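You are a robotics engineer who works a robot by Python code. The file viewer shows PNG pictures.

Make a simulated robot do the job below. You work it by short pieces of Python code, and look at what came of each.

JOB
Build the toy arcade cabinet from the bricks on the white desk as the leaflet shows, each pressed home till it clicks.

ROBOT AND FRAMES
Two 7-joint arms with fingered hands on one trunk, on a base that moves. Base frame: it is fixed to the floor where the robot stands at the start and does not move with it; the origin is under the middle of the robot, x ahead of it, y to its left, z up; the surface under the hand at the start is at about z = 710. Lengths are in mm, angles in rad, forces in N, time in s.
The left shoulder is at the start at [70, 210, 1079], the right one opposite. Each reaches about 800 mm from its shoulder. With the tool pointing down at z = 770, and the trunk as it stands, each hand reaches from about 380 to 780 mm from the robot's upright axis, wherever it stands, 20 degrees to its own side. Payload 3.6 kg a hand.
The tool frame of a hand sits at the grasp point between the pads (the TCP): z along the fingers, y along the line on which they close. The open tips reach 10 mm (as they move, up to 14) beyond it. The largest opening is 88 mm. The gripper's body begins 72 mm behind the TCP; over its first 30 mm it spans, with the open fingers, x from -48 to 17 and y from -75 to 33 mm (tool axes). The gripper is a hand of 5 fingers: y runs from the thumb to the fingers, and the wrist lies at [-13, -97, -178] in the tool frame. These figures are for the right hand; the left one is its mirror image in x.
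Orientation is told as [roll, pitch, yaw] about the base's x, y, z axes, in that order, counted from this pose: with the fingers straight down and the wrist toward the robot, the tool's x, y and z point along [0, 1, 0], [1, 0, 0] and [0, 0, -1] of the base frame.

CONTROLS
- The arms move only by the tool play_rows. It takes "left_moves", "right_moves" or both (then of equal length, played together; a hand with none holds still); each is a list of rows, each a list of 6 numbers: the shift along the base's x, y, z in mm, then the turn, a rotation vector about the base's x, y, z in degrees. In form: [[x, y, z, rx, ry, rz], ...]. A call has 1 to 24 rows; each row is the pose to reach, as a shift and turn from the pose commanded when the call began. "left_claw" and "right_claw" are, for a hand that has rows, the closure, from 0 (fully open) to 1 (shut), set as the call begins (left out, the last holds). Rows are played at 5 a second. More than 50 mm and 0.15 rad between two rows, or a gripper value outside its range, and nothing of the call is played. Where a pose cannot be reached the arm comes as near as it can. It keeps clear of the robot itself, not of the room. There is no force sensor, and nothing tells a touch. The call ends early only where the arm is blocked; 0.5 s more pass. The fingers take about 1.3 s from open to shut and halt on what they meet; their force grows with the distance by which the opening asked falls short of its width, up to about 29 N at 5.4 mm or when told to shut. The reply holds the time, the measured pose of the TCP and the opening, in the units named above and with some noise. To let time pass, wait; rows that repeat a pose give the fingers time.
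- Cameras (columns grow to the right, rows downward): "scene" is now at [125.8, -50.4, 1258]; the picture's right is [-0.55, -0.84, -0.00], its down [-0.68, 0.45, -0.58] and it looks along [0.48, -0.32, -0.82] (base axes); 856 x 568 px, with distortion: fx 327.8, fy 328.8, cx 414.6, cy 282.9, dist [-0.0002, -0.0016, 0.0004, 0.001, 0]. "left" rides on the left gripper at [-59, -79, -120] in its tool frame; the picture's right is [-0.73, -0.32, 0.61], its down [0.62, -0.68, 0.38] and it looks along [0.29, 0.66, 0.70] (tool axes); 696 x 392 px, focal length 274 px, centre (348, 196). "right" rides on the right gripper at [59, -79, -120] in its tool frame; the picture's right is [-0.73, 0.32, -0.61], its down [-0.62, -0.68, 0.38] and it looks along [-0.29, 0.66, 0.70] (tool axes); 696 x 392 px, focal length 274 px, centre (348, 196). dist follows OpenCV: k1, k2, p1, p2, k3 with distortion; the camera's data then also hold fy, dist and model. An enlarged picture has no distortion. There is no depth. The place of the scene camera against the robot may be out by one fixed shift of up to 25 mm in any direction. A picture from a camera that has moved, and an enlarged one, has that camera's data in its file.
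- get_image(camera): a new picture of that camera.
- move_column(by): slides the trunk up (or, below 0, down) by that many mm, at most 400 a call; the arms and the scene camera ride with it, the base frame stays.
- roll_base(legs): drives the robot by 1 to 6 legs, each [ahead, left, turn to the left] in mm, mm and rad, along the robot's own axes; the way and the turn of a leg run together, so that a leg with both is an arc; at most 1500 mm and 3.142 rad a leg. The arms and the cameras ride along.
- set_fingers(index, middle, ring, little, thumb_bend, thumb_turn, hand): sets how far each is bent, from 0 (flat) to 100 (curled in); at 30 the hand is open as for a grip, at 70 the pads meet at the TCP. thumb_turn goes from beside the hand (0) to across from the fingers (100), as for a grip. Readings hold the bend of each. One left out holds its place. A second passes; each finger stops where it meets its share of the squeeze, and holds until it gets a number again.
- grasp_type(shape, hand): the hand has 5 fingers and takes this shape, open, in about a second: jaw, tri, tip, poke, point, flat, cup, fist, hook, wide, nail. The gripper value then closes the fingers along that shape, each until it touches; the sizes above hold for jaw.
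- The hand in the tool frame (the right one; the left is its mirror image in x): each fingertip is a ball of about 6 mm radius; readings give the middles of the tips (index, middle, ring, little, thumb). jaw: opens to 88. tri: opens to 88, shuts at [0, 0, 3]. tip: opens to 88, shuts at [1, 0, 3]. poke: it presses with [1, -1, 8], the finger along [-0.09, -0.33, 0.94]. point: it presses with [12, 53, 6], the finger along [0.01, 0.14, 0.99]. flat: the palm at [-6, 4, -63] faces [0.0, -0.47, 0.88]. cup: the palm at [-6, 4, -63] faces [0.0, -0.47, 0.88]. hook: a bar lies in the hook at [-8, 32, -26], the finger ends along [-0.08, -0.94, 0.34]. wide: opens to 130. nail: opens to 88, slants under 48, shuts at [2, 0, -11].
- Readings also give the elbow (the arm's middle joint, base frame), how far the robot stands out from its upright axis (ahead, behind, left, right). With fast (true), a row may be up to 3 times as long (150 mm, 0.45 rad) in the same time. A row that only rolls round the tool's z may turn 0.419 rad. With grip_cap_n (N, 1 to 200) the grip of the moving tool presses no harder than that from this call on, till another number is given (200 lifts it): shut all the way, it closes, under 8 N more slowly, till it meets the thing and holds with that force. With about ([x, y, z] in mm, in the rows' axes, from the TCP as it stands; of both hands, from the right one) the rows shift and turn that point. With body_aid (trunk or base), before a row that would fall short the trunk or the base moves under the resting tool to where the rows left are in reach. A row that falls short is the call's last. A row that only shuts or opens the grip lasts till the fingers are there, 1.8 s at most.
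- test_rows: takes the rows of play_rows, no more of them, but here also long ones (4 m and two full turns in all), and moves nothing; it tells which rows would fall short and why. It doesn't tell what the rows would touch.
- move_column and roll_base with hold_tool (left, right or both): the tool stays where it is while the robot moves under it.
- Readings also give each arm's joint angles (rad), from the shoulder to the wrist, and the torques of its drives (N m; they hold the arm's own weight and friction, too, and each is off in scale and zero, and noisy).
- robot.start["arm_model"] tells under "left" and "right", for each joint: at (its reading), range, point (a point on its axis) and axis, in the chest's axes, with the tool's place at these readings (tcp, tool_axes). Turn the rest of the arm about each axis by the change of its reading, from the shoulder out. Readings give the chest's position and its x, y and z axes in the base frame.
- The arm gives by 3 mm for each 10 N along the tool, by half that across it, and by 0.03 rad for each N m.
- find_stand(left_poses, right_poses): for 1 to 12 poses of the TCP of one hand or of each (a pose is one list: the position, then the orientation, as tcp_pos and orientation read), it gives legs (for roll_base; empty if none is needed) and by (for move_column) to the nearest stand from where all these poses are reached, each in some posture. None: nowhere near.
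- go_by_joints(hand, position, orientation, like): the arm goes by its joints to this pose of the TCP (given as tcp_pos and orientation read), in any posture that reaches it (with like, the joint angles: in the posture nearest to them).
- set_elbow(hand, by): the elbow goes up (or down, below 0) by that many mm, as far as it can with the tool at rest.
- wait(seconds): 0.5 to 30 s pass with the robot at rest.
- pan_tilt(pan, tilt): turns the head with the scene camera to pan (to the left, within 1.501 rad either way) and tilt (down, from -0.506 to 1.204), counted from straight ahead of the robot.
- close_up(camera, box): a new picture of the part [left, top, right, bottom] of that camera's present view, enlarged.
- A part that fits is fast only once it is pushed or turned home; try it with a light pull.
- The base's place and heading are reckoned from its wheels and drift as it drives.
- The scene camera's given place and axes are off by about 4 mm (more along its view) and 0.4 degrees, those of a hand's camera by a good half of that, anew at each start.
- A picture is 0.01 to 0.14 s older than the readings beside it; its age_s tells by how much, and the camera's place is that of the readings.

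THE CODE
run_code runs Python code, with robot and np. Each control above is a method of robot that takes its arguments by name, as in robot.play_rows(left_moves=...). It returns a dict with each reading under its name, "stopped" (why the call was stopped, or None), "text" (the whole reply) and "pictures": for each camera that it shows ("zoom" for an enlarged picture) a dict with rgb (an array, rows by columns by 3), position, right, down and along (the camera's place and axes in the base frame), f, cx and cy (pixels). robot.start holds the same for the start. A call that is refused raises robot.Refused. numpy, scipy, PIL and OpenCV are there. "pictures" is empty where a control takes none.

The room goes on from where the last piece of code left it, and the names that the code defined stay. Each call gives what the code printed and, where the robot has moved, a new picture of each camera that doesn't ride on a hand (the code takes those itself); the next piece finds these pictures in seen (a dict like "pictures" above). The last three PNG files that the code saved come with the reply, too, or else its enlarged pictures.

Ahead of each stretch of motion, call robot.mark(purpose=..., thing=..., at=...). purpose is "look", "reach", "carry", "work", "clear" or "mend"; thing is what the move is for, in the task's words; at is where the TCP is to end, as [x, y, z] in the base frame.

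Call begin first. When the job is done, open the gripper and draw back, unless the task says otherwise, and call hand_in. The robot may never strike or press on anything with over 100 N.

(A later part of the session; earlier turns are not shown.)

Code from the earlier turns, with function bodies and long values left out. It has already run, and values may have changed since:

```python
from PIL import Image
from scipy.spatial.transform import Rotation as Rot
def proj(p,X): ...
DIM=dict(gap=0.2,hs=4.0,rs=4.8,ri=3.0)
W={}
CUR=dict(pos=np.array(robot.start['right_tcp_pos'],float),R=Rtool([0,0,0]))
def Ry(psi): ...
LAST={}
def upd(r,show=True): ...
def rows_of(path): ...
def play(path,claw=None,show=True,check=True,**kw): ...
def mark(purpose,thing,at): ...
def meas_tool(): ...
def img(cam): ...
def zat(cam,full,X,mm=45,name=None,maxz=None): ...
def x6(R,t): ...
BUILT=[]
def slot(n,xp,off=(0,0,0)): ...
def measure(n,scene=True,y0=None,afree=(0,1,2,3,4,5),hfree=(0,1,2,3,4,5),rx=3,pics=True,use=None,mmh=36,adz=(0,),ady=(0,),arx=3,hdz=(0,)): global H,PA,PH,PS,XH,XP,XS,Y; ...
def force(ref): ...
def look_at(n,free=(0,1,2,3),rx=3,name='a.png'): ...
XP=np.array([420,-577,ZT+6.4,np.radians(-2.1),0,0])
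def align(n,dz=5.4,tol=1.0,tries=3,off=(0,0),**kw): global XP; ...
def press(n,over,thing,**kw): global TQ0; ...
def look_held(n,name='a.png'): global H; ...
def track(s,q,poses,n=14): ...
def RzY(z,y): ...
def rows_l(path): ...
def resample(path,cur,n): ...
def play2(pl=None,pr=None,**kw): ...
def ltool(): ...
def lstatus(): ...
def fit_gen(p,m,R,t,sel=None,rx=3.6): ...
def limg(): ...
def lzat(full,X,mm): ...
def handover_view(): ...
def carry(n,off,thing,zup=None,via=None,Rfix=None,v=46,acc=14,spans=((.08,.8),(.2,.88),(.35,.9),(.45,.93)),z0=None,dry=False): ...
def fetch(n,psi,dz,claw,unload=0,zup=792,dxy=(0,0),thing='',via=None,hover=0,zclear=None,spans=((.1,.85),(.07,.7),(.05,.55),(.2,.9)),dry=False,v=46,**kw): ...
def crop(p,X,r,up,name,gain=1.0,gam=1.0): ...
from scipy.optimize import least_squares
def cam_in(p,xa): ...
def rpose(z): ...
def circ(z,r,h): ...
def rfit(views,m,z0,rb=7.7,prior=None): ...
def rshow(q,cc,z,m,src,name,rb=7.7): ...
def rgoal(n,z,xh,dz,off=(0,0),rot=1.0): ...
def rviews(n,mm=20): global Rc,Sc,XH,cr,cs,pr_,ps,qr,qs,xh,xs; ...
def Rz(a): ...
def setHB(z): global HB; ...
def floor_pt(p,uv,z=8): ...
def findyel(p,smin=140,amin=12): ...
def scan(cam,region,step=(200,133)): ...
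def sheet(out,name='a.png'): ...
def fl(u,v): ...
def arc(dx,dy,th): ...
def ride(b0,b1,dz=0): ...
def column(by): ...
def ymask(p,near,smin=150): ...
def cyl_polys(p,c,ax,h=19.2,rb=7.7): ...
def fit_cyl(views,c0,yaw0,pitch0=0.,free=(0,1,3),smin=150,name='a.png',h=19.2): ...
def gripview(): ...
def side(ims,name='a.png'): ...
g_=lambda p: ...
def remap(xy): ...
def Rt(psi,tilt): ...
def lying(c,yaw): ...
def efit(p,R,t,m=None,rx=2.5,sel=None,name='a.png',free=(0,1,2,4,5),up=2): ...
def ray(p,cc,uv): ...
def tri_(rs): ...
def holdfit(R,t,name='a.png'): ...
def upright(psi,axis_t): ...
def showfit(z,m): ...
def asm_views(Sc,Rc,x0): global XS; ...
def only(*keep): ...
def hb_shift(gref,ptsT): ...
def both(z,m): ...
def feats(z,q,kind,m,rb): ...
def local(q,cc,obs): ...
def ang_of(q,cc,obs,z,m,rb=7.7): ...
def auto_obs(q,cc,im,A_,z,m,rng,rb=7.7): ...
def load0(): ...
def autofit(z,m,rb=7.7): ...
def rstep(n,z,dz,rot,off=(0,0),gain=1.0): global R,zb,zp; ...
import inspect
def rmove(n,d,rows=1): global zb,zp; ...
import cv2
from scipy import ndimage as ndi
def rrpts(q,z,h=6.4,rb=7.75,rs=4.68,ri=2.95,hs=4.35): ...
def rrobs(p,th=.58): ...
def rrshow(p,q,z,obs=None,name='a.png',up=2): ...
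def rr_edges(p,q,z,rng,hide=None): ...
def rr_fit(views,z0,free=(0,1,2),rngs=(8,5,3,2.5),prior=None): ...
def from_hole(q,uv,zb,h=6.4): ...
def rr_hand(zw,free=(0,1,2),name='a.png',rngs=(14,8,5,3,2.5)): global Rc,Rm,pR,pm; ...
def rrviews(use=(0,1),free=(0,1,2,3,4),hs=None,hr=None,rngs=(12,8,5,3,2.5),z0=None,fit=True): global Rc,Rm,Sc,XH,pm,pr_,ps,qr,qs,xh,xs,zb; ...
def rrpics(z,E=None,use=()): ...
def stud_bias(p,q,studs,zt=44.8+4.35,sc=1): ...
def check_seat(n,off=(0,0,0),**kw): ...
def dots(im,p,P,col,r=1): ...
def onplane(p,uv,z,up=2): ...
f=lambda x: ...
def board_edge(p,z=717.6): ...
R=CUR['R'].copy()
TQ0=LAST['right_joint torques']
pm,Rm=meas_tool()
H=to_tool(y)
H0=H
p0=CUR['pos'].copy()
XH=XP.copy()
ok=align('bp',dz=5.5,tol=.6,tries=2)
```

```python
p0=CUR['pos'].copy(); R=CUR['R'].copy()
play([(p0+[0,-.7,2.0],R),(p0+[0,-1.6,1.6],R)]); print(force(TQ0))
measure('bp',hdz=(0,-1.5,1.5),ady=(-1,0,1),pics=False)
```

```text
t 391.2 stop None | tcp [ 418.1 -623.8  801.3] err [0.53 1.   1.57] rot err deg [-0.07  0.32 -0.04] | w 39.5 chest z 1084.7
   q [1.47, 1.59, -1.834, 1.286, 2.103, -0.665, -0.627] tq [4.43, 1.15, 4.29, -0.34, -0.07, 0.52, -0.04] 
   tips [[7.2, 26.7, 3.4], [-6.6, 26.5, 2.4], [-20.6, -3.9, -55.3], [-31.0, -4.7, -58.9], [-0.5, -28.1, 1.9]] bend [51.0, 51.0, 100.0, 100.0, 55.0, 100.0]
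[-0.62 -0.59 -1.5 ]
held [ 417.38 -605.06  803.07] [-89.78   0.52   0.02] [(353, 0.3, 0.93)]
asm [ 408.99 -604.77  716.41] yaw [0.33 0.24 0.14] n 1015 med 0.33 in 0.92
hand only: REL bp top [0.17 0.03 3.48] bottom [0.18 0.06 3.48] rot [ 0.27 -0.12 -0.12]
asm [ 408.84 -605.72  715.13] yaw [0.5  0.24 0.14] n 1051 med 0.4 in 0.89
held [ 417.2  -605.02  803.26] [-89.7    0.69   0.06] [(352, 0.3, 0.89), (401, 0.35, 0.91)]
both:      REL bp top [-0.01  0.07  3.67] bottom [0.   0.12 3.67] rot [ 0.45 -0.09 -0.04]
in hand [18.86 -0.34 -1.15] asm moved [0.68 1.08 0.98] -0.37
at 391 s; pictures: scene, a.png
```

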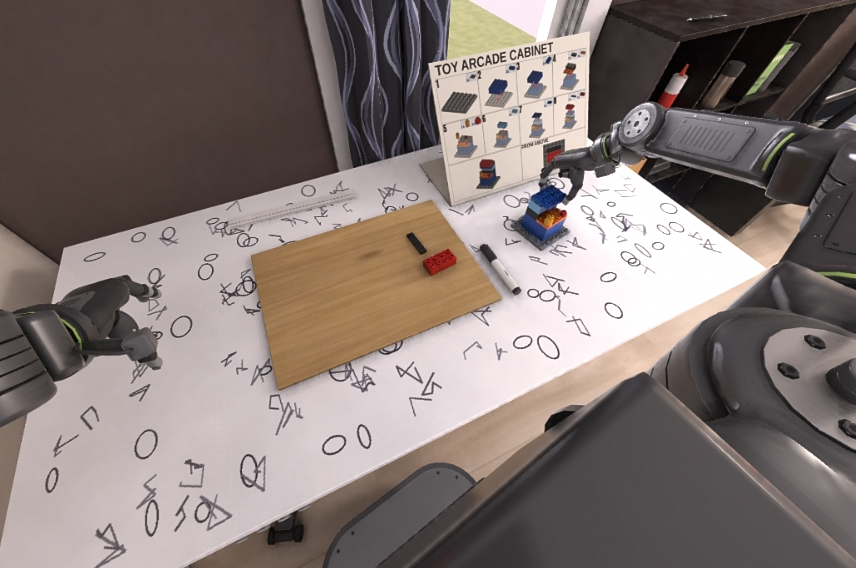

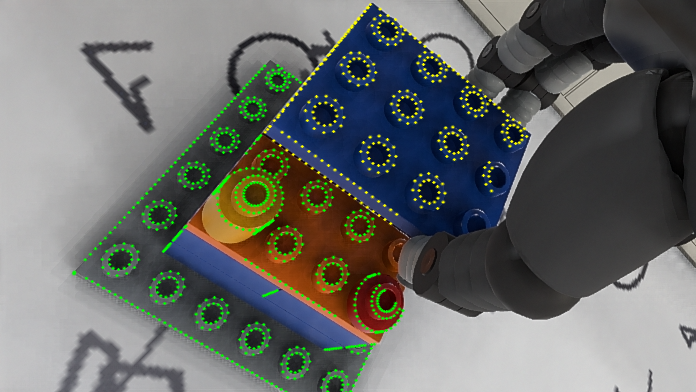

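```python
def top_press2(n,off,over,unload,open_claw,shut=.95,reach=9.6,lift=0.0,R=None,what=None,gap=4.5,pre=()):
    global TQ0
    m=W[n][0]; Rs,ts=slot(n,XP,(off[0],off[1],0)); R=CUR['R'] if R is None else R
    zc=ts[2]+(DIM['hs'] if m['studs'] else 0)+reach+lift
    mark('work',what,[ts[0],ts[1],zc])
    p0=CUR['pos'].copy()
    if pre or unload: play([(p0+[0,0,s],CUR['R']) for s in list(pre)+[unload]],show=False)
    p0=CUR['pos'].copy(); top=np.array([ts[0],ts[1],zc+gap])
    play([(p0,CUR['R']),(p0+[0,0,(top[2]-p0[2])*.1],CUR['R']),(p0+[0,0,(top[2]-p0[2])*.6],CUR['R']),(np.array([p0[0],p0[1],top[2]]),CUR['R'])],claw=open_claw,grip_cap_n=200,show=False)
    p1=CUR['pos'].copy(); k=max(2,int(np.ceil((shut-open_claw)*1.3/.2)))
    rv=Rot.from_matrix(R@CUR['R'].T).as_rotvec(); R1=CUR['R'].copy()
    path=[(p1+(top-p1)*(i+1)/k,Rot.from_rotvec(rv*(i+1)/k).as_matrix()@R1) for i in range(k)]
    TQ0=LAST['right_joint torques']
    path+=[(np.array([top[0],top[1],z]),R) for z in (zc+2,zc-1,zc-over*.35,zc-over*.7,zc-over)]
    play(path,claw=shut); print('F',force(TQ0))
XP[:2]=(XH[:2]+[408.84,-605.72])/2; XP[3]=np.radians(.4); print(slot('bp',XP,(8,0,0))[1])
top_press2('bp',(8,0),18,0.8,.28,lift=3.2,R=Ry(.4),what='press the blue plate home',gap=5.5,pre=(-1.8,))
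check_seat('bp')
```

```text
[ 424.92 -605.13  798.63]
t 396.5 stop None | tcp [ 425.9 -604.2  810.3] err [ 0.98  0.93 12.52] rot err deg [-0.11 -0.69 -0.46] | w 4.4 chest z 1084.6
   q [1.454, 1.611, -1.778, 1.415, 1.868, -0.62, -0.38] tq [-4.6, -0.56, -5.43, 1.97, -0.19, -3.87, -0.06] 
   tips [[6.0, 2.9, 1.3], [-7.4, 4.7, 0.9], [-20.5, -6.1, -45.0], [-30.5, -8.1, -51.7], [-1.1, -5.8, 2.2]] bend [72.0, 71.0, 95.0, 96.0, 68.0, 100.0]
F [ -5.48   5.62 -23.9 ]
held [ 415.35 -605.52  797.43] [-89.11  -0.18   0.32] [(277, 0.3, 0.82)]
asm [ 406.95 -605.28  714.4 ] yaw [0.77 0.23 0.14] n 1127 med 0.34 in 0.91
hand only: REL bp top [ 0.2  -0.02 -0.15] bottom [ 0.18 -0.06 -0.15] rot [-0.4   0.19  0.12]
asm [ 408.66 -606.11  715.05] yaw [0.85 0.23 0.14] n 1046 med 0.4 in 0.89
held [ 415.25 -605.44  797.63] [-89.03   0.01   0.38] [(294, 0.34, 0.83), (346, 0.39, 0.92)]
both:      REL bp top [0.1  0.07 0.05] bottom [0.07 0.04 0.05] rot [-0.21  0.24  0.2 ]
in hand [ -1.22 -10.8   12.54] asm moved [-1.97 -0.04 -1.03] 0.37
at 397 s; pictures: scene, b.png, a.png
```

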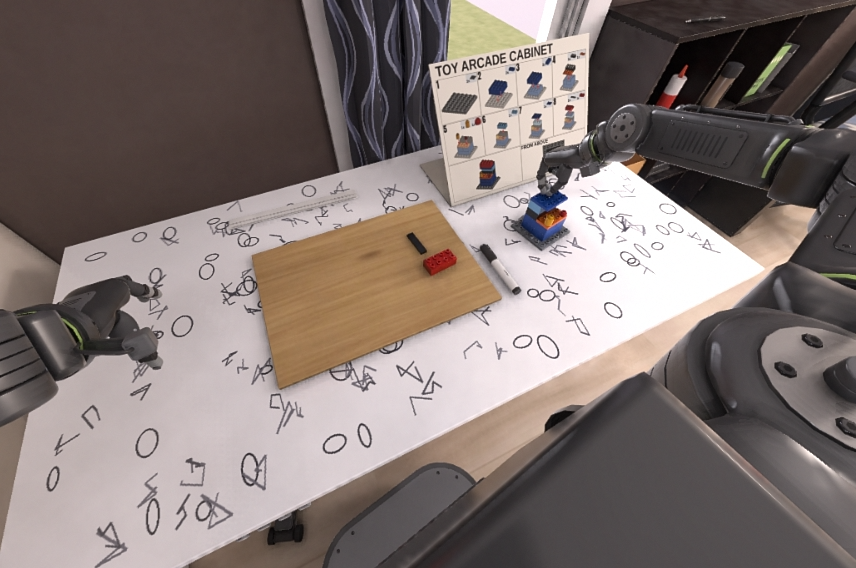

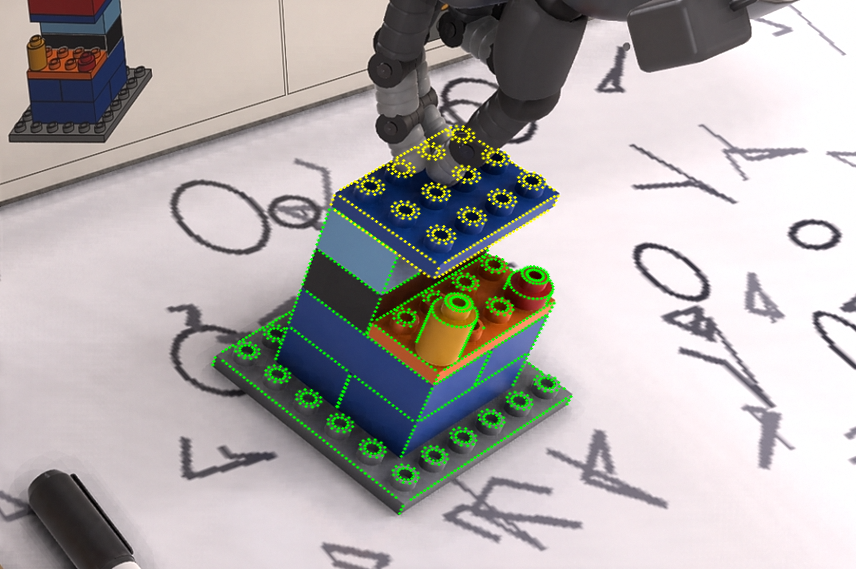

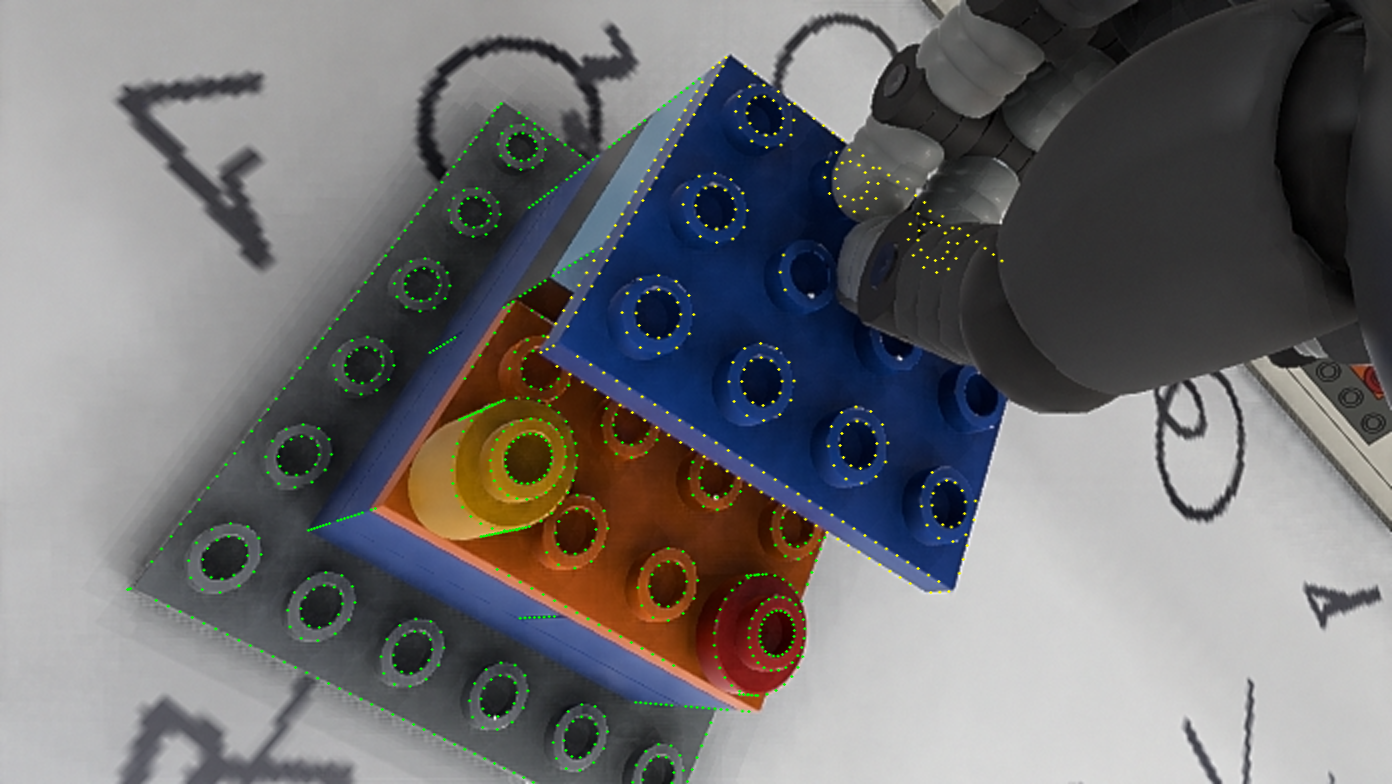

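```python
BUILT.append('bp'); XP[:2]=[408.7,-606.0]; XP[3]=np.radians(.8)
x=W['tile'][1]; psiT=np.degrees(x[3])-90; print(W['tile'],psiT)
pth=fetch('tile',psiT,-6.6,.95,unload=19,zup=800,dxy=(-2.3,0),thing='the black tile',hover=38,zclear=842,dry=True)
g=pth[-1][0]; print(g,[tuple(int(v) for v in p) for p,_ in pth])
print(robot.test_rows(right_moves=rows_of(pth+[(g-[0,0,38],pth[-1][1])]))['text'][:300])
```

```text
[{'nx': 4, 'ny': 1, 'h': 6.4, 'studs': False, 'rnd': False}, array([ 531.99, -340.17,  723.56,   -0.09,    0.  ,    0.  ])] -94.97429615001535
(0.1, 0.85) 18 every row is in reach
right fingertips at the last pose, as now bent (base frame): [[535.0, -343.0, 754.0], [522.0, -344.0, 754.0], [509.0, -332.0, 801.0], [499
[ 529.7  -339.97  754.96] [(424, -605, 804), (424, -605, 813), (424, -605, 821), (425, -604, 831), (432, -584, 838), (443, -557, 834), (451, -536, 831), (458, -519, 828), (465, -502, 825), (471, -487, 823), (477, -472, 820), (483, -457, 818), (489, -442, 816), (495, -426, 813), (502, -409, 810), (509, -389, 807), (519, -365, 804), (527, -345, 791), (529, -340, 772), (529, -339, 760), (529, -339, 754)]
every row is in reach
right fingertips at the last pose, as now bent (base frame): [[535.0, -343.0, 716.0], [522.0, -344.0, 716.0], [509.0, -332.0, 763.0], [499.0, -330.0, 769.0], [529.0, -334.0, 715.0]]
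at 397 s; pictures: scene
```

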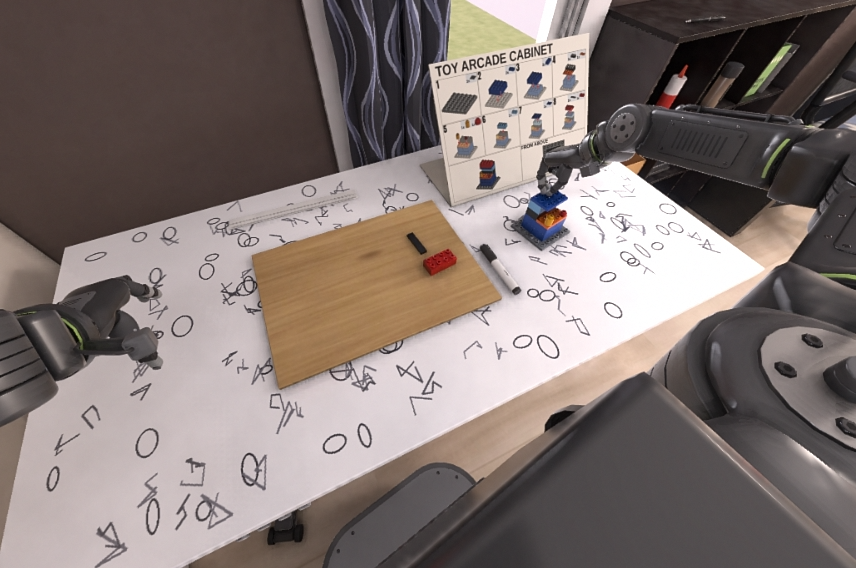

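```python
g=fetch('tile',psiT,-6.6,.3,unload=19,zup=800,dxy=(-2.3,0),thing='the black tile',hover=38,zclear=842)
r=robot.grasp_type(shape='nail',hand='right'); upd(r)
y=look_at('tile',name='a.png'); print(y)
Sc=img('scene')
Image.fromarray(robot.close_up(camera='scene',box=[470,80,610,195])['pictures']['zoom']['rgb']).save('b.png')
```

```text
(0.1, 0.85) 18 every row is in reach
right fingertips at the last pose, as now bent (base frame): [[535.0, -343.0, 754.0], [522.0, -344.0, 754.0], [509.0, -332.0, 801.0], [499
t 402.4 stop None | tcp [ 530.4 -339.2  755.8] err [0.7  0.77 0.84] rot err deg [ 0.24  0.09 -0.42] | w 63.0 chest z 1087.9
   q [1.752, 0.532, -2.416, 1.422, 1.454, -1.368, 2.543] tq [13.97, -0.26, 3.36, -0.59, -0.32, -0.32, 0.06] 
   tips [[7.2, 36.6, 3.3], [-8.0, 36.0, 4.6], [-20.5, -6.1, -45.0], [-30.5, -8.1, -51.7], [-0.2, -38.4, 3.1]] bend [42.0, 42.0, 95.0, 96.0, 41.0, 99.0]
t 403.3 stop None | tcp [ 530.3 -339.2  755.9] err [0.6  0.77 0.94] rot err deg [ 0.24  0.09 -0.42] | w 82.3 chest z 1087.9
   q [1.754, 0.532, -2.416, 1.422, 1.454, -1.368, 2.543] tq [13.42, -0.93, 3.68, -0.73, -0.27, -0.38, 0.01] 
   tips [[0.2, 49.6, 2.1], [-7.6, -3.1, -38.7], [-20.5, -6.1, -45.0], [-30.5, -8.1, -51.7], [-0.2, -50.2, 1.3]] bend [30.0, 91.0, 95.0, 96.0, 35.0, 98.0]
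held [ 530.89 -341.35  721.49] [-5.1  0.   0. ] [(108, 0.2, 0.9)]
in tool [ 0.86  2.22 34.4 ] rot [-0.23  0.11 -0.3 ] vs map [-1.1  -1.18 -2.08]
[ 530.89 -341.35  721.49   -0.09    0.      0.  ]
at 403 s; pictures: scene, a.png, b.png
```

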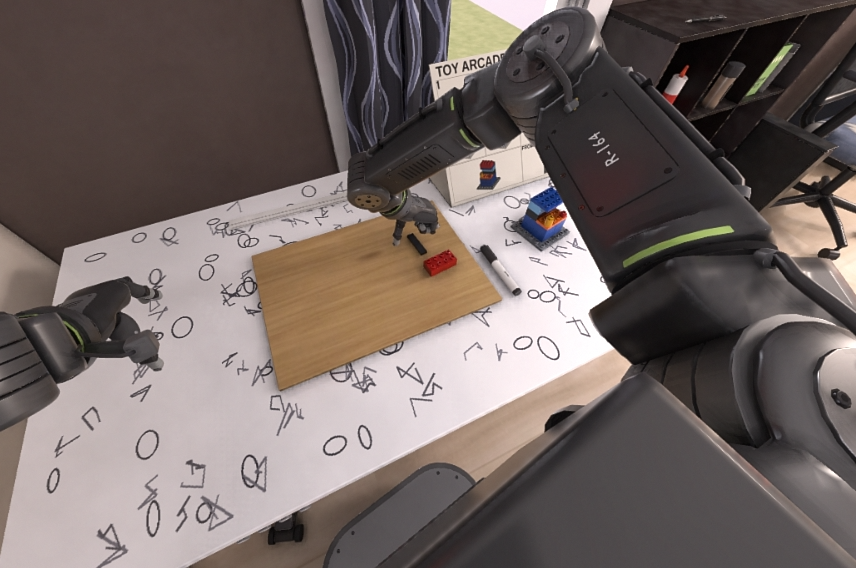

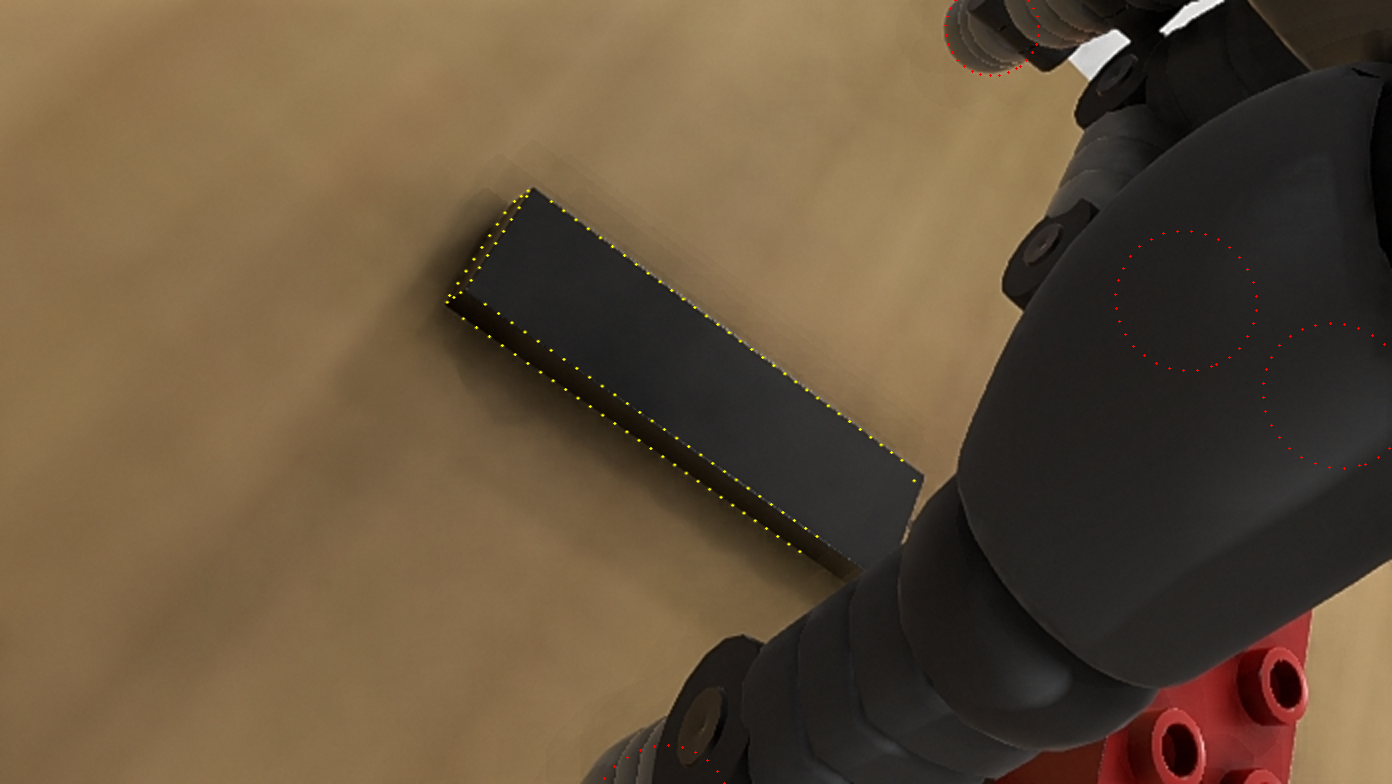

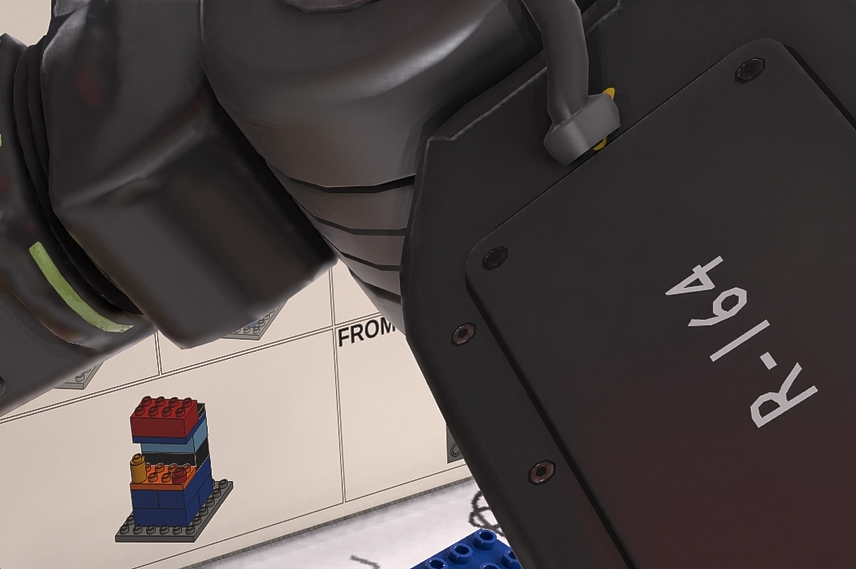

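```python
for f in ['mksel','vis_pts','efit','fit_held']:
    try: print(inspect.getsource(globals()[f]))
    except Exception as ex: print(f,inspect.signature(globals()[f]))
yr=look_at('red',name='b.png'); print(yr)
```

```text
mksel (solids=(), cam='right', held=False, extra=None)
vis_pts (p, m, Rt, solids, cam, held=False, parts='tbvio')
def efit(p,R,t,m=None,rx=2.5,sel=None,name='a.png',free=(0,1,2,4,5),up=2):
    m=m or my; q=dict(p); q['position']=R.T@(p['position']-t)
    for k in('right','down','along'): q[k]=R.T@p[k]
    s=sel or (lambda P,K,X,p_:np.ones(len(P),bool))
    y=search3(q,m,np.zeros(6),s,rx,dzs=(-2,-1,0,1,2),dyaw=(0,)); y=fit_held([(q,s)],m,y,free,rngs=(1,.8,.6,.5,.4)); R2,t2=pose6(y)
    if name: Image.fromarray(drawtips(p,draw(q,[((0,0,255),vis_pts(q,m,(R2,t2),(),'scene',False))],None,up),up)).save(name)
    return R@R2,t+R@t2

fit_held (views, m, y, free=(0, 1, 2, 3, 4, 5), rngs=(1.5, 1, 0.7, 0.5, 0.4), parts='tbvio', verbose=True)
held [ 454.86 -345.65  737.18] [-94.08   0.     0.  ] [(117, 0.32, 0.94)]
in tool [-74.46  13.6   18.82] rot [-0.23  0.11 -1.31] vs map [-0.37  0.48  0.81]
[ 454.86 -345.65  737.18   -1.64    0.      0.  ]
at 403 s; pictures: b.png
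```

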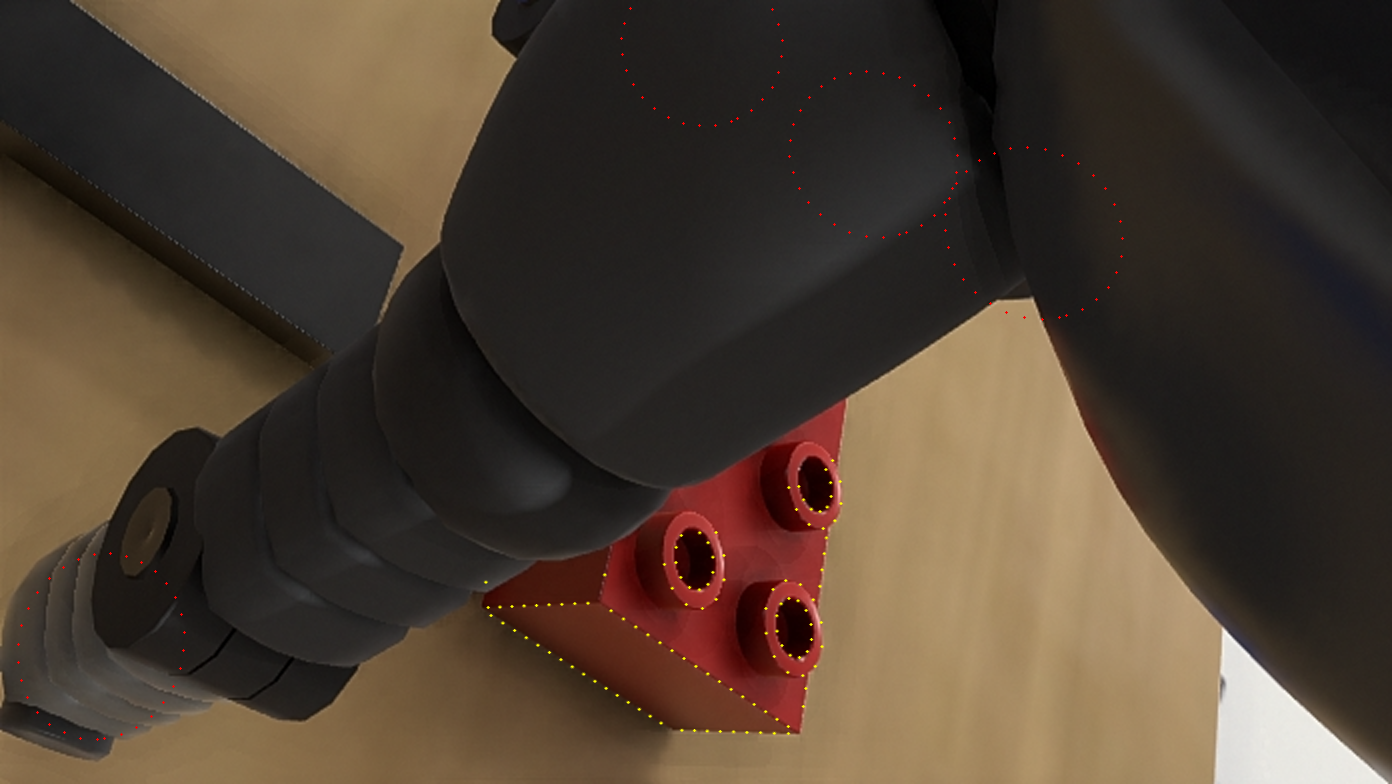

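```python
def box_edges(q,R,t,L=31.78,Wd=7.78,h=6.4,c=.12):
    cam=R.T@(q['position']-t); out=[]
    fv={('x',1):cam[0]>L,('x',-1):cam[0]<-L,('y',1):cam[1]>Wd,('y',-1):cam[1]<-Wd,('z',1):cam[2]>0,('z',-1):cam[2]<-h}
    for sy in(1,-1):
        for sz,zz in((1,-c),(-1,-h+c)):
            k=fv[('y',sy)]+0+fv[('z',sz)]
            if k: out+=[((x_,sy*(Wd-c),zz),(1,0,0),k) for x_ in np.arange(-L+1.2,L-1,1.2)]
    for sx in(1,-1):
        for sz,zz in((1,-c),(-1,-h+c)):
            k=fv[('x',sx)]+0+fv[('z',sz)]
            if k: out+=[((sx*(L-c),y_,zz),(0,1,0),k) for y_ in np.arange(-Wd+1,Wd-.8,.7)]
        for sy in(1,-1):
            k=fv[('x',sx)]+0+fv[('y',sy)]
            if k==1: out+=[((sx*(L-c),sy*(Wd-c),z_),(0,0,1),k) for z_ in np.arange(-h+1,-.8,.8)]
    return np.array([o[0] for o in out]),np.array([o[1] for o in out],float),np.array([o[2] for o in out])
def tile_fit(views,R,t,free=(0,1,2,5),rngs=(2,1.2,.8,.5,.4),show=None,gmin=5):
    free=list(free)
    for rng in rngs:
        obs=[]
        for p,q,ok in views:
            im=cv2.GaussianBlur(255*(p['rgb']/255.)**.6,(0,0),.8); P,D,K=box_edges(q,R,t); X=P@R.T+t; U=proj(q,X); T=proj(q,X+D@R.T*.1)-U; T/=np.linalg.norm(T,axis=1)[:,None]; N=np.c_[-T[:,1],T[:,0]]
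            N*=np.sign(((U-proj(q,(t-R[:,2]*3.2)[None]))*N).sum(1))[:,None]
            mm=np.linalg.norm(q['position']-t)/q['f']; r=max(rng/mm,2); ts=np.arange(-r,r+.01,.25); o=[]
            for i in range(len(P)):
                V=U[i]+ts[:,None]*N[i]
                if V.min()<2 or V[:,0].max()>im.shape[1]-3 or V[:,1].max()>im.shape[0]-3: continue
                v=np.stack([ndi.map_coordinates(im[...,k],[V[:,1],V[:,0]],order=1) for k in range(3)],1); dv=v[4:]-v[:-4]; g=np.linalg.norm(dv,axis=1); j=np.argmax(g)
                if g[j]>(gmin if K[i]==1 else 2) and 0<j<len(g)-1 and ok(P[i],K[i],v[0],v[-1],V[j+2]): o.append((i,*V[j+2]))
            o=np.array(o).reshape(-1,3); ii=o[:,0].astype(int); obs.append((q,P[ii],o[:,1:],N[ii],mm))
        def pose(f):
            x=np.zeros(6); x[free]=f; return R@Rot.from_rotvec(x[3:]).as_matrix(),t+x[:3]
        def res(f):
            R2,t2=pose(f); return np.concatenate([((proj(q,P@R2.T+t2)-uv)*N).sum(1)*mm for q,P,uv,N,mm in obs if len(P)])
        s=least_squares(res,np.zeros(len(free)),loss='cauchy',f_scale=.08,x_scale=np.array([1,1,1,.05,.03,.03])[free]); R,t=pose(s.x)
    print('tile',t.round(2),'yaw',np.degrees(np.arctan2(R[1,0],R[0,0])).round(2),'up',R[:,2].round(3),'n',[len(o[1]) for o in obs],'med',np.median(abs(s.fun)).round(3))
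    for (p,q,ok),o,nm in zip(views,obs,show or ()):
        up=2; im=cv2.resize((255*(p['rgb']/255.)**.6).astype('uint8'),None,fx=up,fy=up,interpolation=cv2.INTER_CUBIC)
        for u,v in proj(q,box_edges(q,R,t)[0]@R.T+t): cv2.circle(im,(int((u+.5)*up),int((v+.5)*up)),1,(255,0,0),-1)
        for u,v in o[2]: cv2.circle(im,(int((u+.5)*up),int((v+.5)*up)),1,(0,255,0),-1)
        Image.fromarray(im).save(nm)
    return R,t
woodok=lambda P,K,vi,vo,uv: K==1 and vo[0]>1.15*vo[2] and vo[0]>vi[0]+12
def tile_hand(R,t,free=(0,1,2,5),ok=woodok,rngs=(2,1.2,.8,.5,.4)):
    global pm,Rm,pT
    Rc=img('right'); pT=zat('right',Rc,t,36); pm,Rm=meas_tool()
    R,t=tile_fit([(pT,pT,ok)],R,t,free,rngs,show=['a.png']); Rr_=Rm.T@R; print(' in tool',Rm.T@(t-pm),'rot',np.degrees(Rot.from_matrix(Rr_@np.round(Rr_).T).as_rotvec())); return R,t
RT,tT=Rz(np.radians(-5.1)),np.array([532.,-340.1,724.]); RT,tT=tile_hand(RT,tT)
```

```text
tile [ 531.11 -339.97  724.3 ] yaw -5.07 up [0. 0. 1.] n [118] med 0.03
 in tool [ 0.94  0.82 31.6 ] rot [-0.23  0.11 -0.32]
at 403 s; pictures: a.png
```

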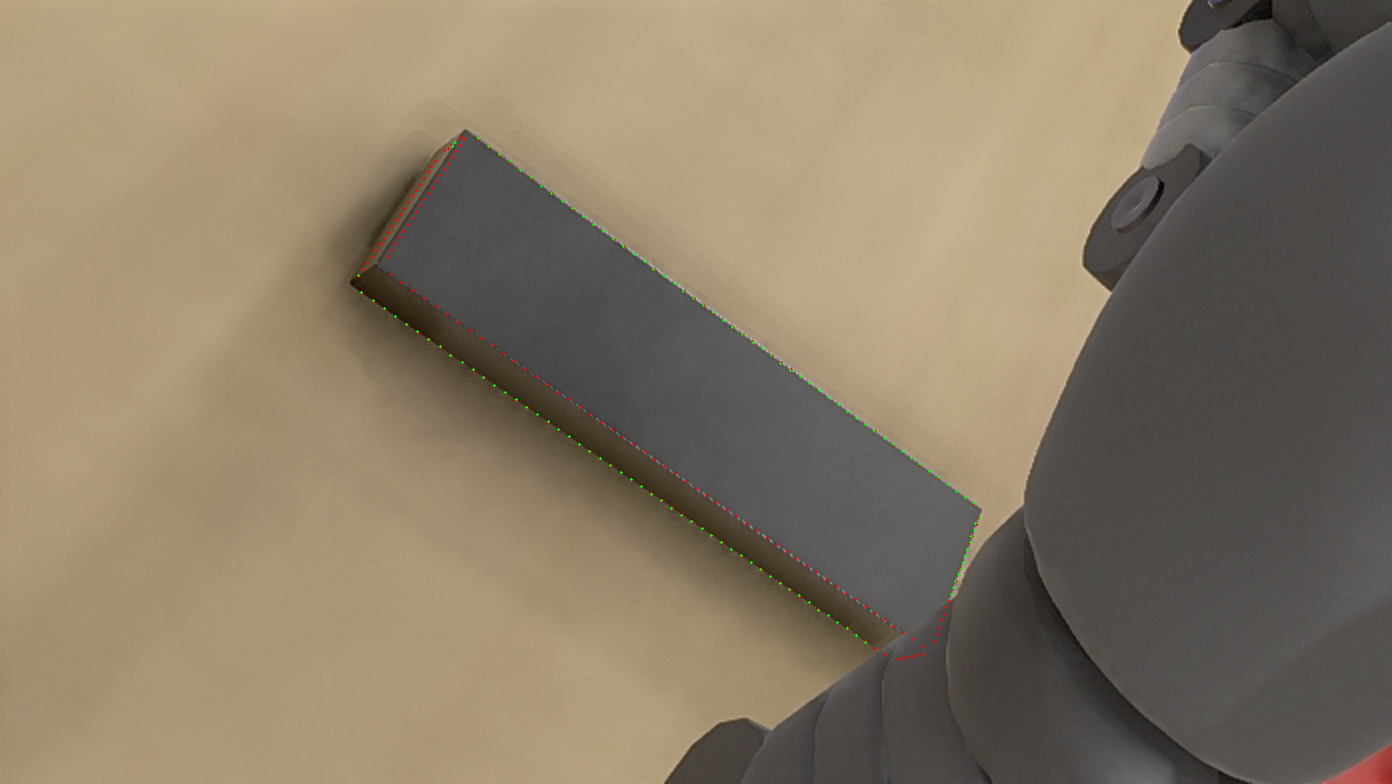

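```python
ok2=lambda P,K,vi,vo,uv: woodok(P,K,vi,vo,uv) or (K==2 and P[0]>31 and P[2]>-1)
RT,tT=tile_hand(RT,tT,ok=ok2,rngs=(.6,.4,.3))
hh=Rm.T@(tT-pm); R=CUR['R'].copy(); p0=CUR['pos'].copy(); d=R@np.array([hh[0]-2.3,hh[1]+.6,0]); d[2]=-(hh[2]+5.8); print(d)
play([(p0+d*s,R) for s in (.1,.27,.48,.7,.88,.97,1)],claw=.71,grip_cap_n=5)
RT,tT=tile_hand(RT,tT,ok=ok2)
```

```text
tile [ 531.18 -339.91  724.41] yaw -5.08 up [0. 0. 1.] n [118] med 0.031
 in tool [ 1.    0.75 31.49] rot [-0.23  0.11 -0.32]
[ -1.41  -1.24 -37.29]
t 405.1 stop None | tcp [ 527.4 -343.4  719.1] err [-0.89 -2.19  1.42] rot err deg [ 0.24  0.09 -0.42] | w 25.1 chest z 1083.8
   q [1.686, 0.497, -2.452, 1.37, 1.449, -1.3, 2.566] tq [13.17, -0.18, 3.34, -0.97, -0.28, -0.33, -0.02] 
   tips [[1.2, 18.9, -10.9], [-7.6, -3.1, -39.5], [-20.5, -6.1, -45.0], [-29.6, -7.3, -52.0], [0.9, -20.7, -11.3]] bend [70.0, 93.0, 95.0, 96.0, 50.0, 100.0]
tile [ 526.27 -354.58  702.45] yaw -5.04 up [0. 0. 1.] n [50] med 0.039
 in tool [-0.04 11.3  16.61] rot [-0.23  0.11 -0.36]
at 405 s; pictures: scene, a.png
```

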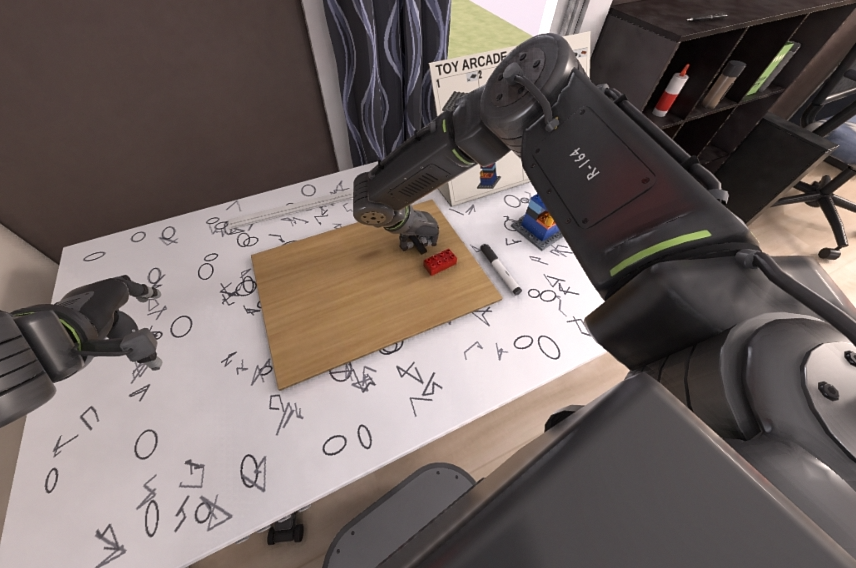

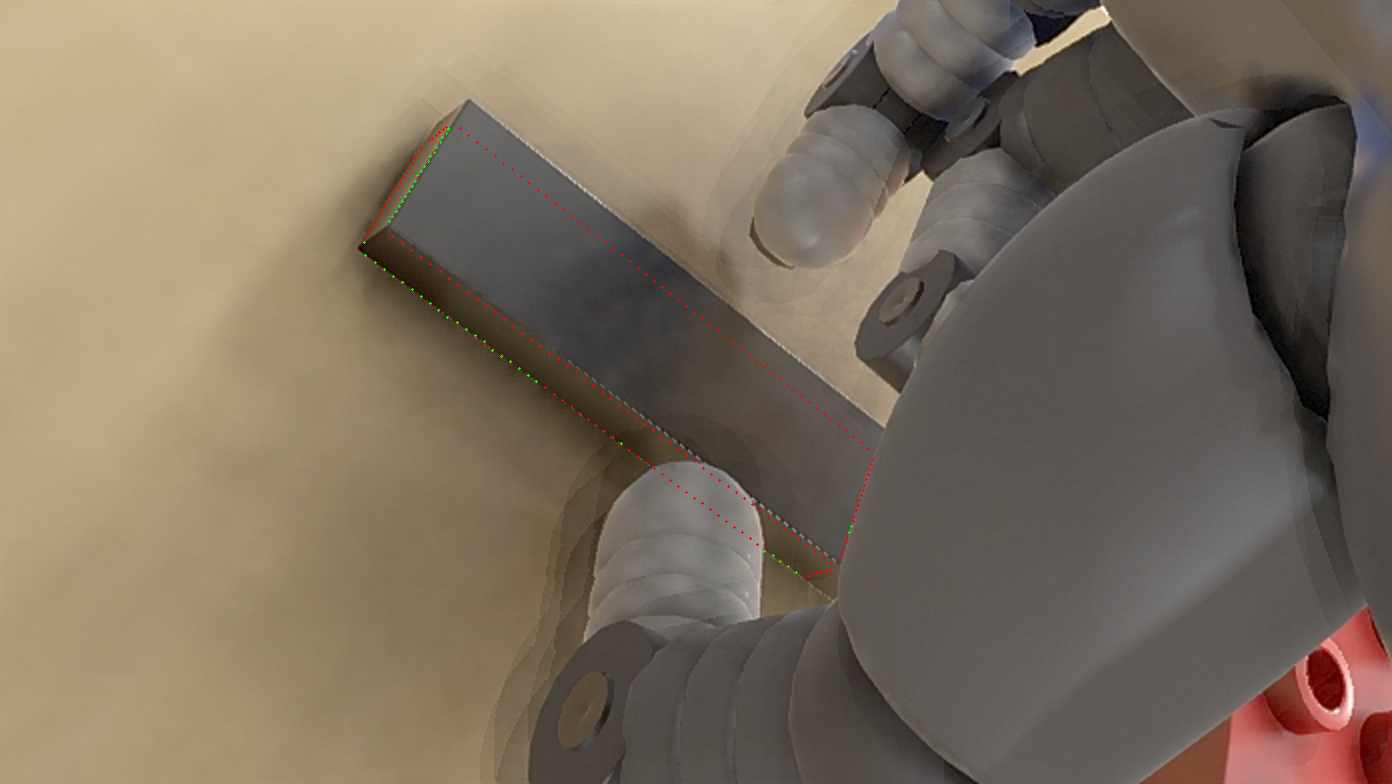

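```python
ok3=lambda P,K,vi,vo,uv: P[0]>-22 and ok2(P,K,vi,vo,uv)
RT,tT=Rz(np.radians(-5.07)),np.array([531.2,-340.5,724.3]); RT,tT=tile_hand(RT,tT,free=(0,1,5),ok=ok3,rngs=(3,2,1.2,.8,.5,.4))
R_,t_=tile_hand(RT,tT,ok=ok3,rngs=(.5,.4))
W['red'][1][:]=yr; yr2=look_at('red',name='b.png'); print(yr2)
```

```text
tile [ 531.82 -342.5   724.3 ] yaw -5.04 up [0. 0. 1.] n [98] med 0.026
 in tool [ 4.3  -1.33 -5.2 ] rot [-0.23  0.11 -0.36]
tile [ 532.   -342.04  725.  ] yaw -5.07 up [0. 0. 1.] n [96] med 0.026
 in tool [ 4.44 -1.81 -5.9 ] rot [-0.23  0.11 -0.33]
held [ 454.26 -347.86  737.35] [-94.26   0.     0.  ] [(106, 0.34, 0.93)]
in tool [-72.43  11.24 -18.15] rot [-0.23  0.11 -1.13] vs map [-0.6  -2.2   0.17]
[ 454.26 -347.86  737.35   -1.65    0.      0.  ]
at 405 s; pictures: a.png, b.png
```

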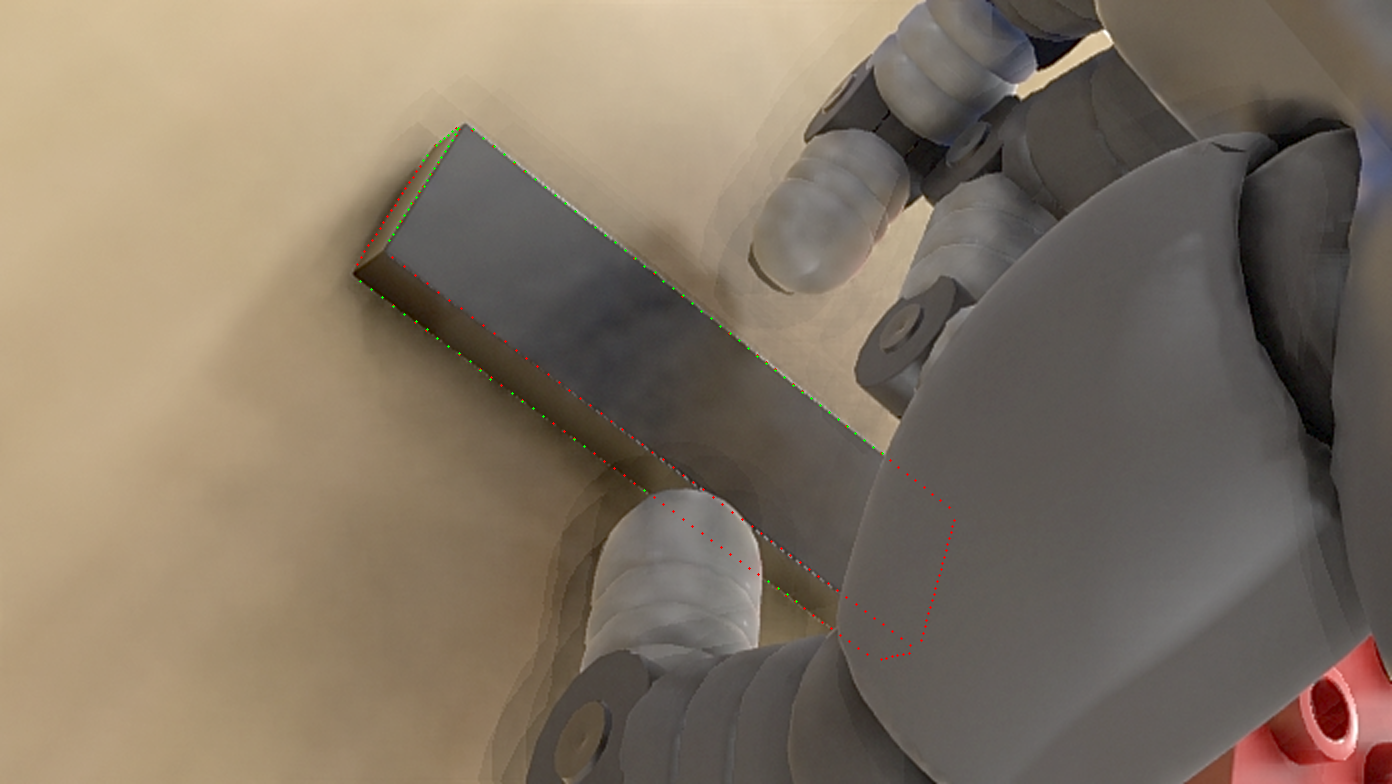

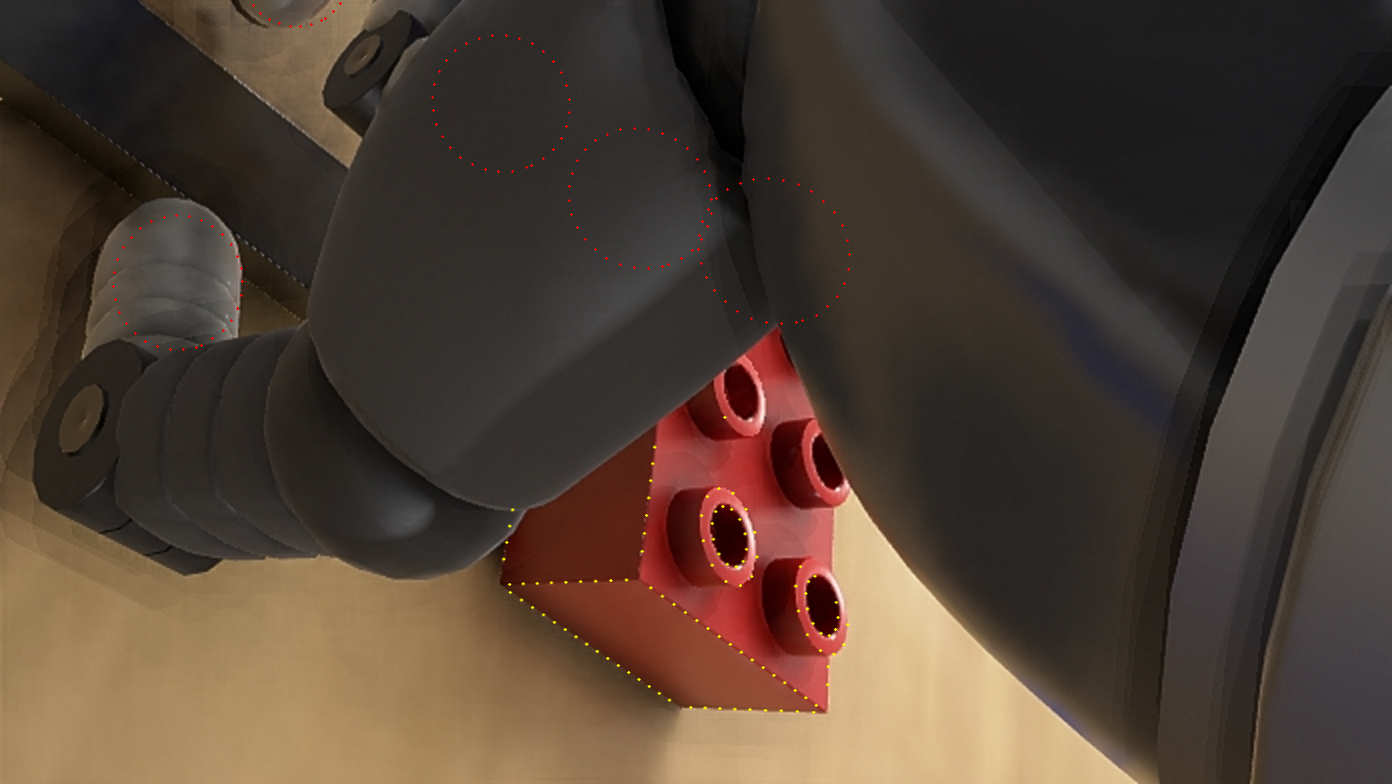

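```python
p0=CUR['pos'].copy(); d=R@np.array([1.9,-.8,0]); d[2]=-1.1
play([(p0+d,R)]*8,claw=1.0,grip_cap_n=5)
RT,tT=tile_hand(RT,np.r_[tT[:2],724.5],free=(0,1,5),ok=ok3,rngs=(3,2,1.2,.8,.5,.4))
R_,t_=tile_hand(RT,tT,ok=ok3,rngs=(.5,.4)); yr2=look_at('red',name='b.png'); only('a.png')
```

```text
t 407.0 stop None | tcp [ 527.4 -341.5  717.2] err [-2.86 -0.92  0.62] rot err deg [ 0.35  0.03 -0.42] | w 9.9 chest z 1083.8
   q [1.682, 0.494, -2.45, 1.36, 1.45, -1.3, 2.562] tq [12.68, -0.63, 3.26, -0.88, -0.21, -0.15, 0.0] 
   tips [[2.9, 10.2, -9.8], [-6.1, -3.3, -46.9], [-21.0, -6.1, -51.7], [-30.6, -6.9, -57.7], [2.3, -13.9, -11.5]] bend [74.0, 99.0, 100.0, 100.0, 50.0, 100.0]
tile [ 531.05 -339.22  724.5 ] yaw -4.46 up [0. 0. 1.] n [73] med 0.032
 in tool [ 3.42 -2.65 -7.29] rot [-0.34  0.05 -0.94]
tile [ 530.8  -339.82  723.62] yaw -4.43 up [0. 0. 1.] n [74] med 0.028
 in tool [ 3.22 -2.03 -6.41] rot [-0.34  0.05 -0.97]
held [ 453.27 -346.57  736.04] [-94.24   0.     0.  ] [(102, 0.34, 0.95)]
in tool [-73.35  11.91 -18.84] rot [-0.34  0.05 -1.15] vs map [-1.6  -0.92 -1.13]
at 407 s; pictures: scene, a.png
```

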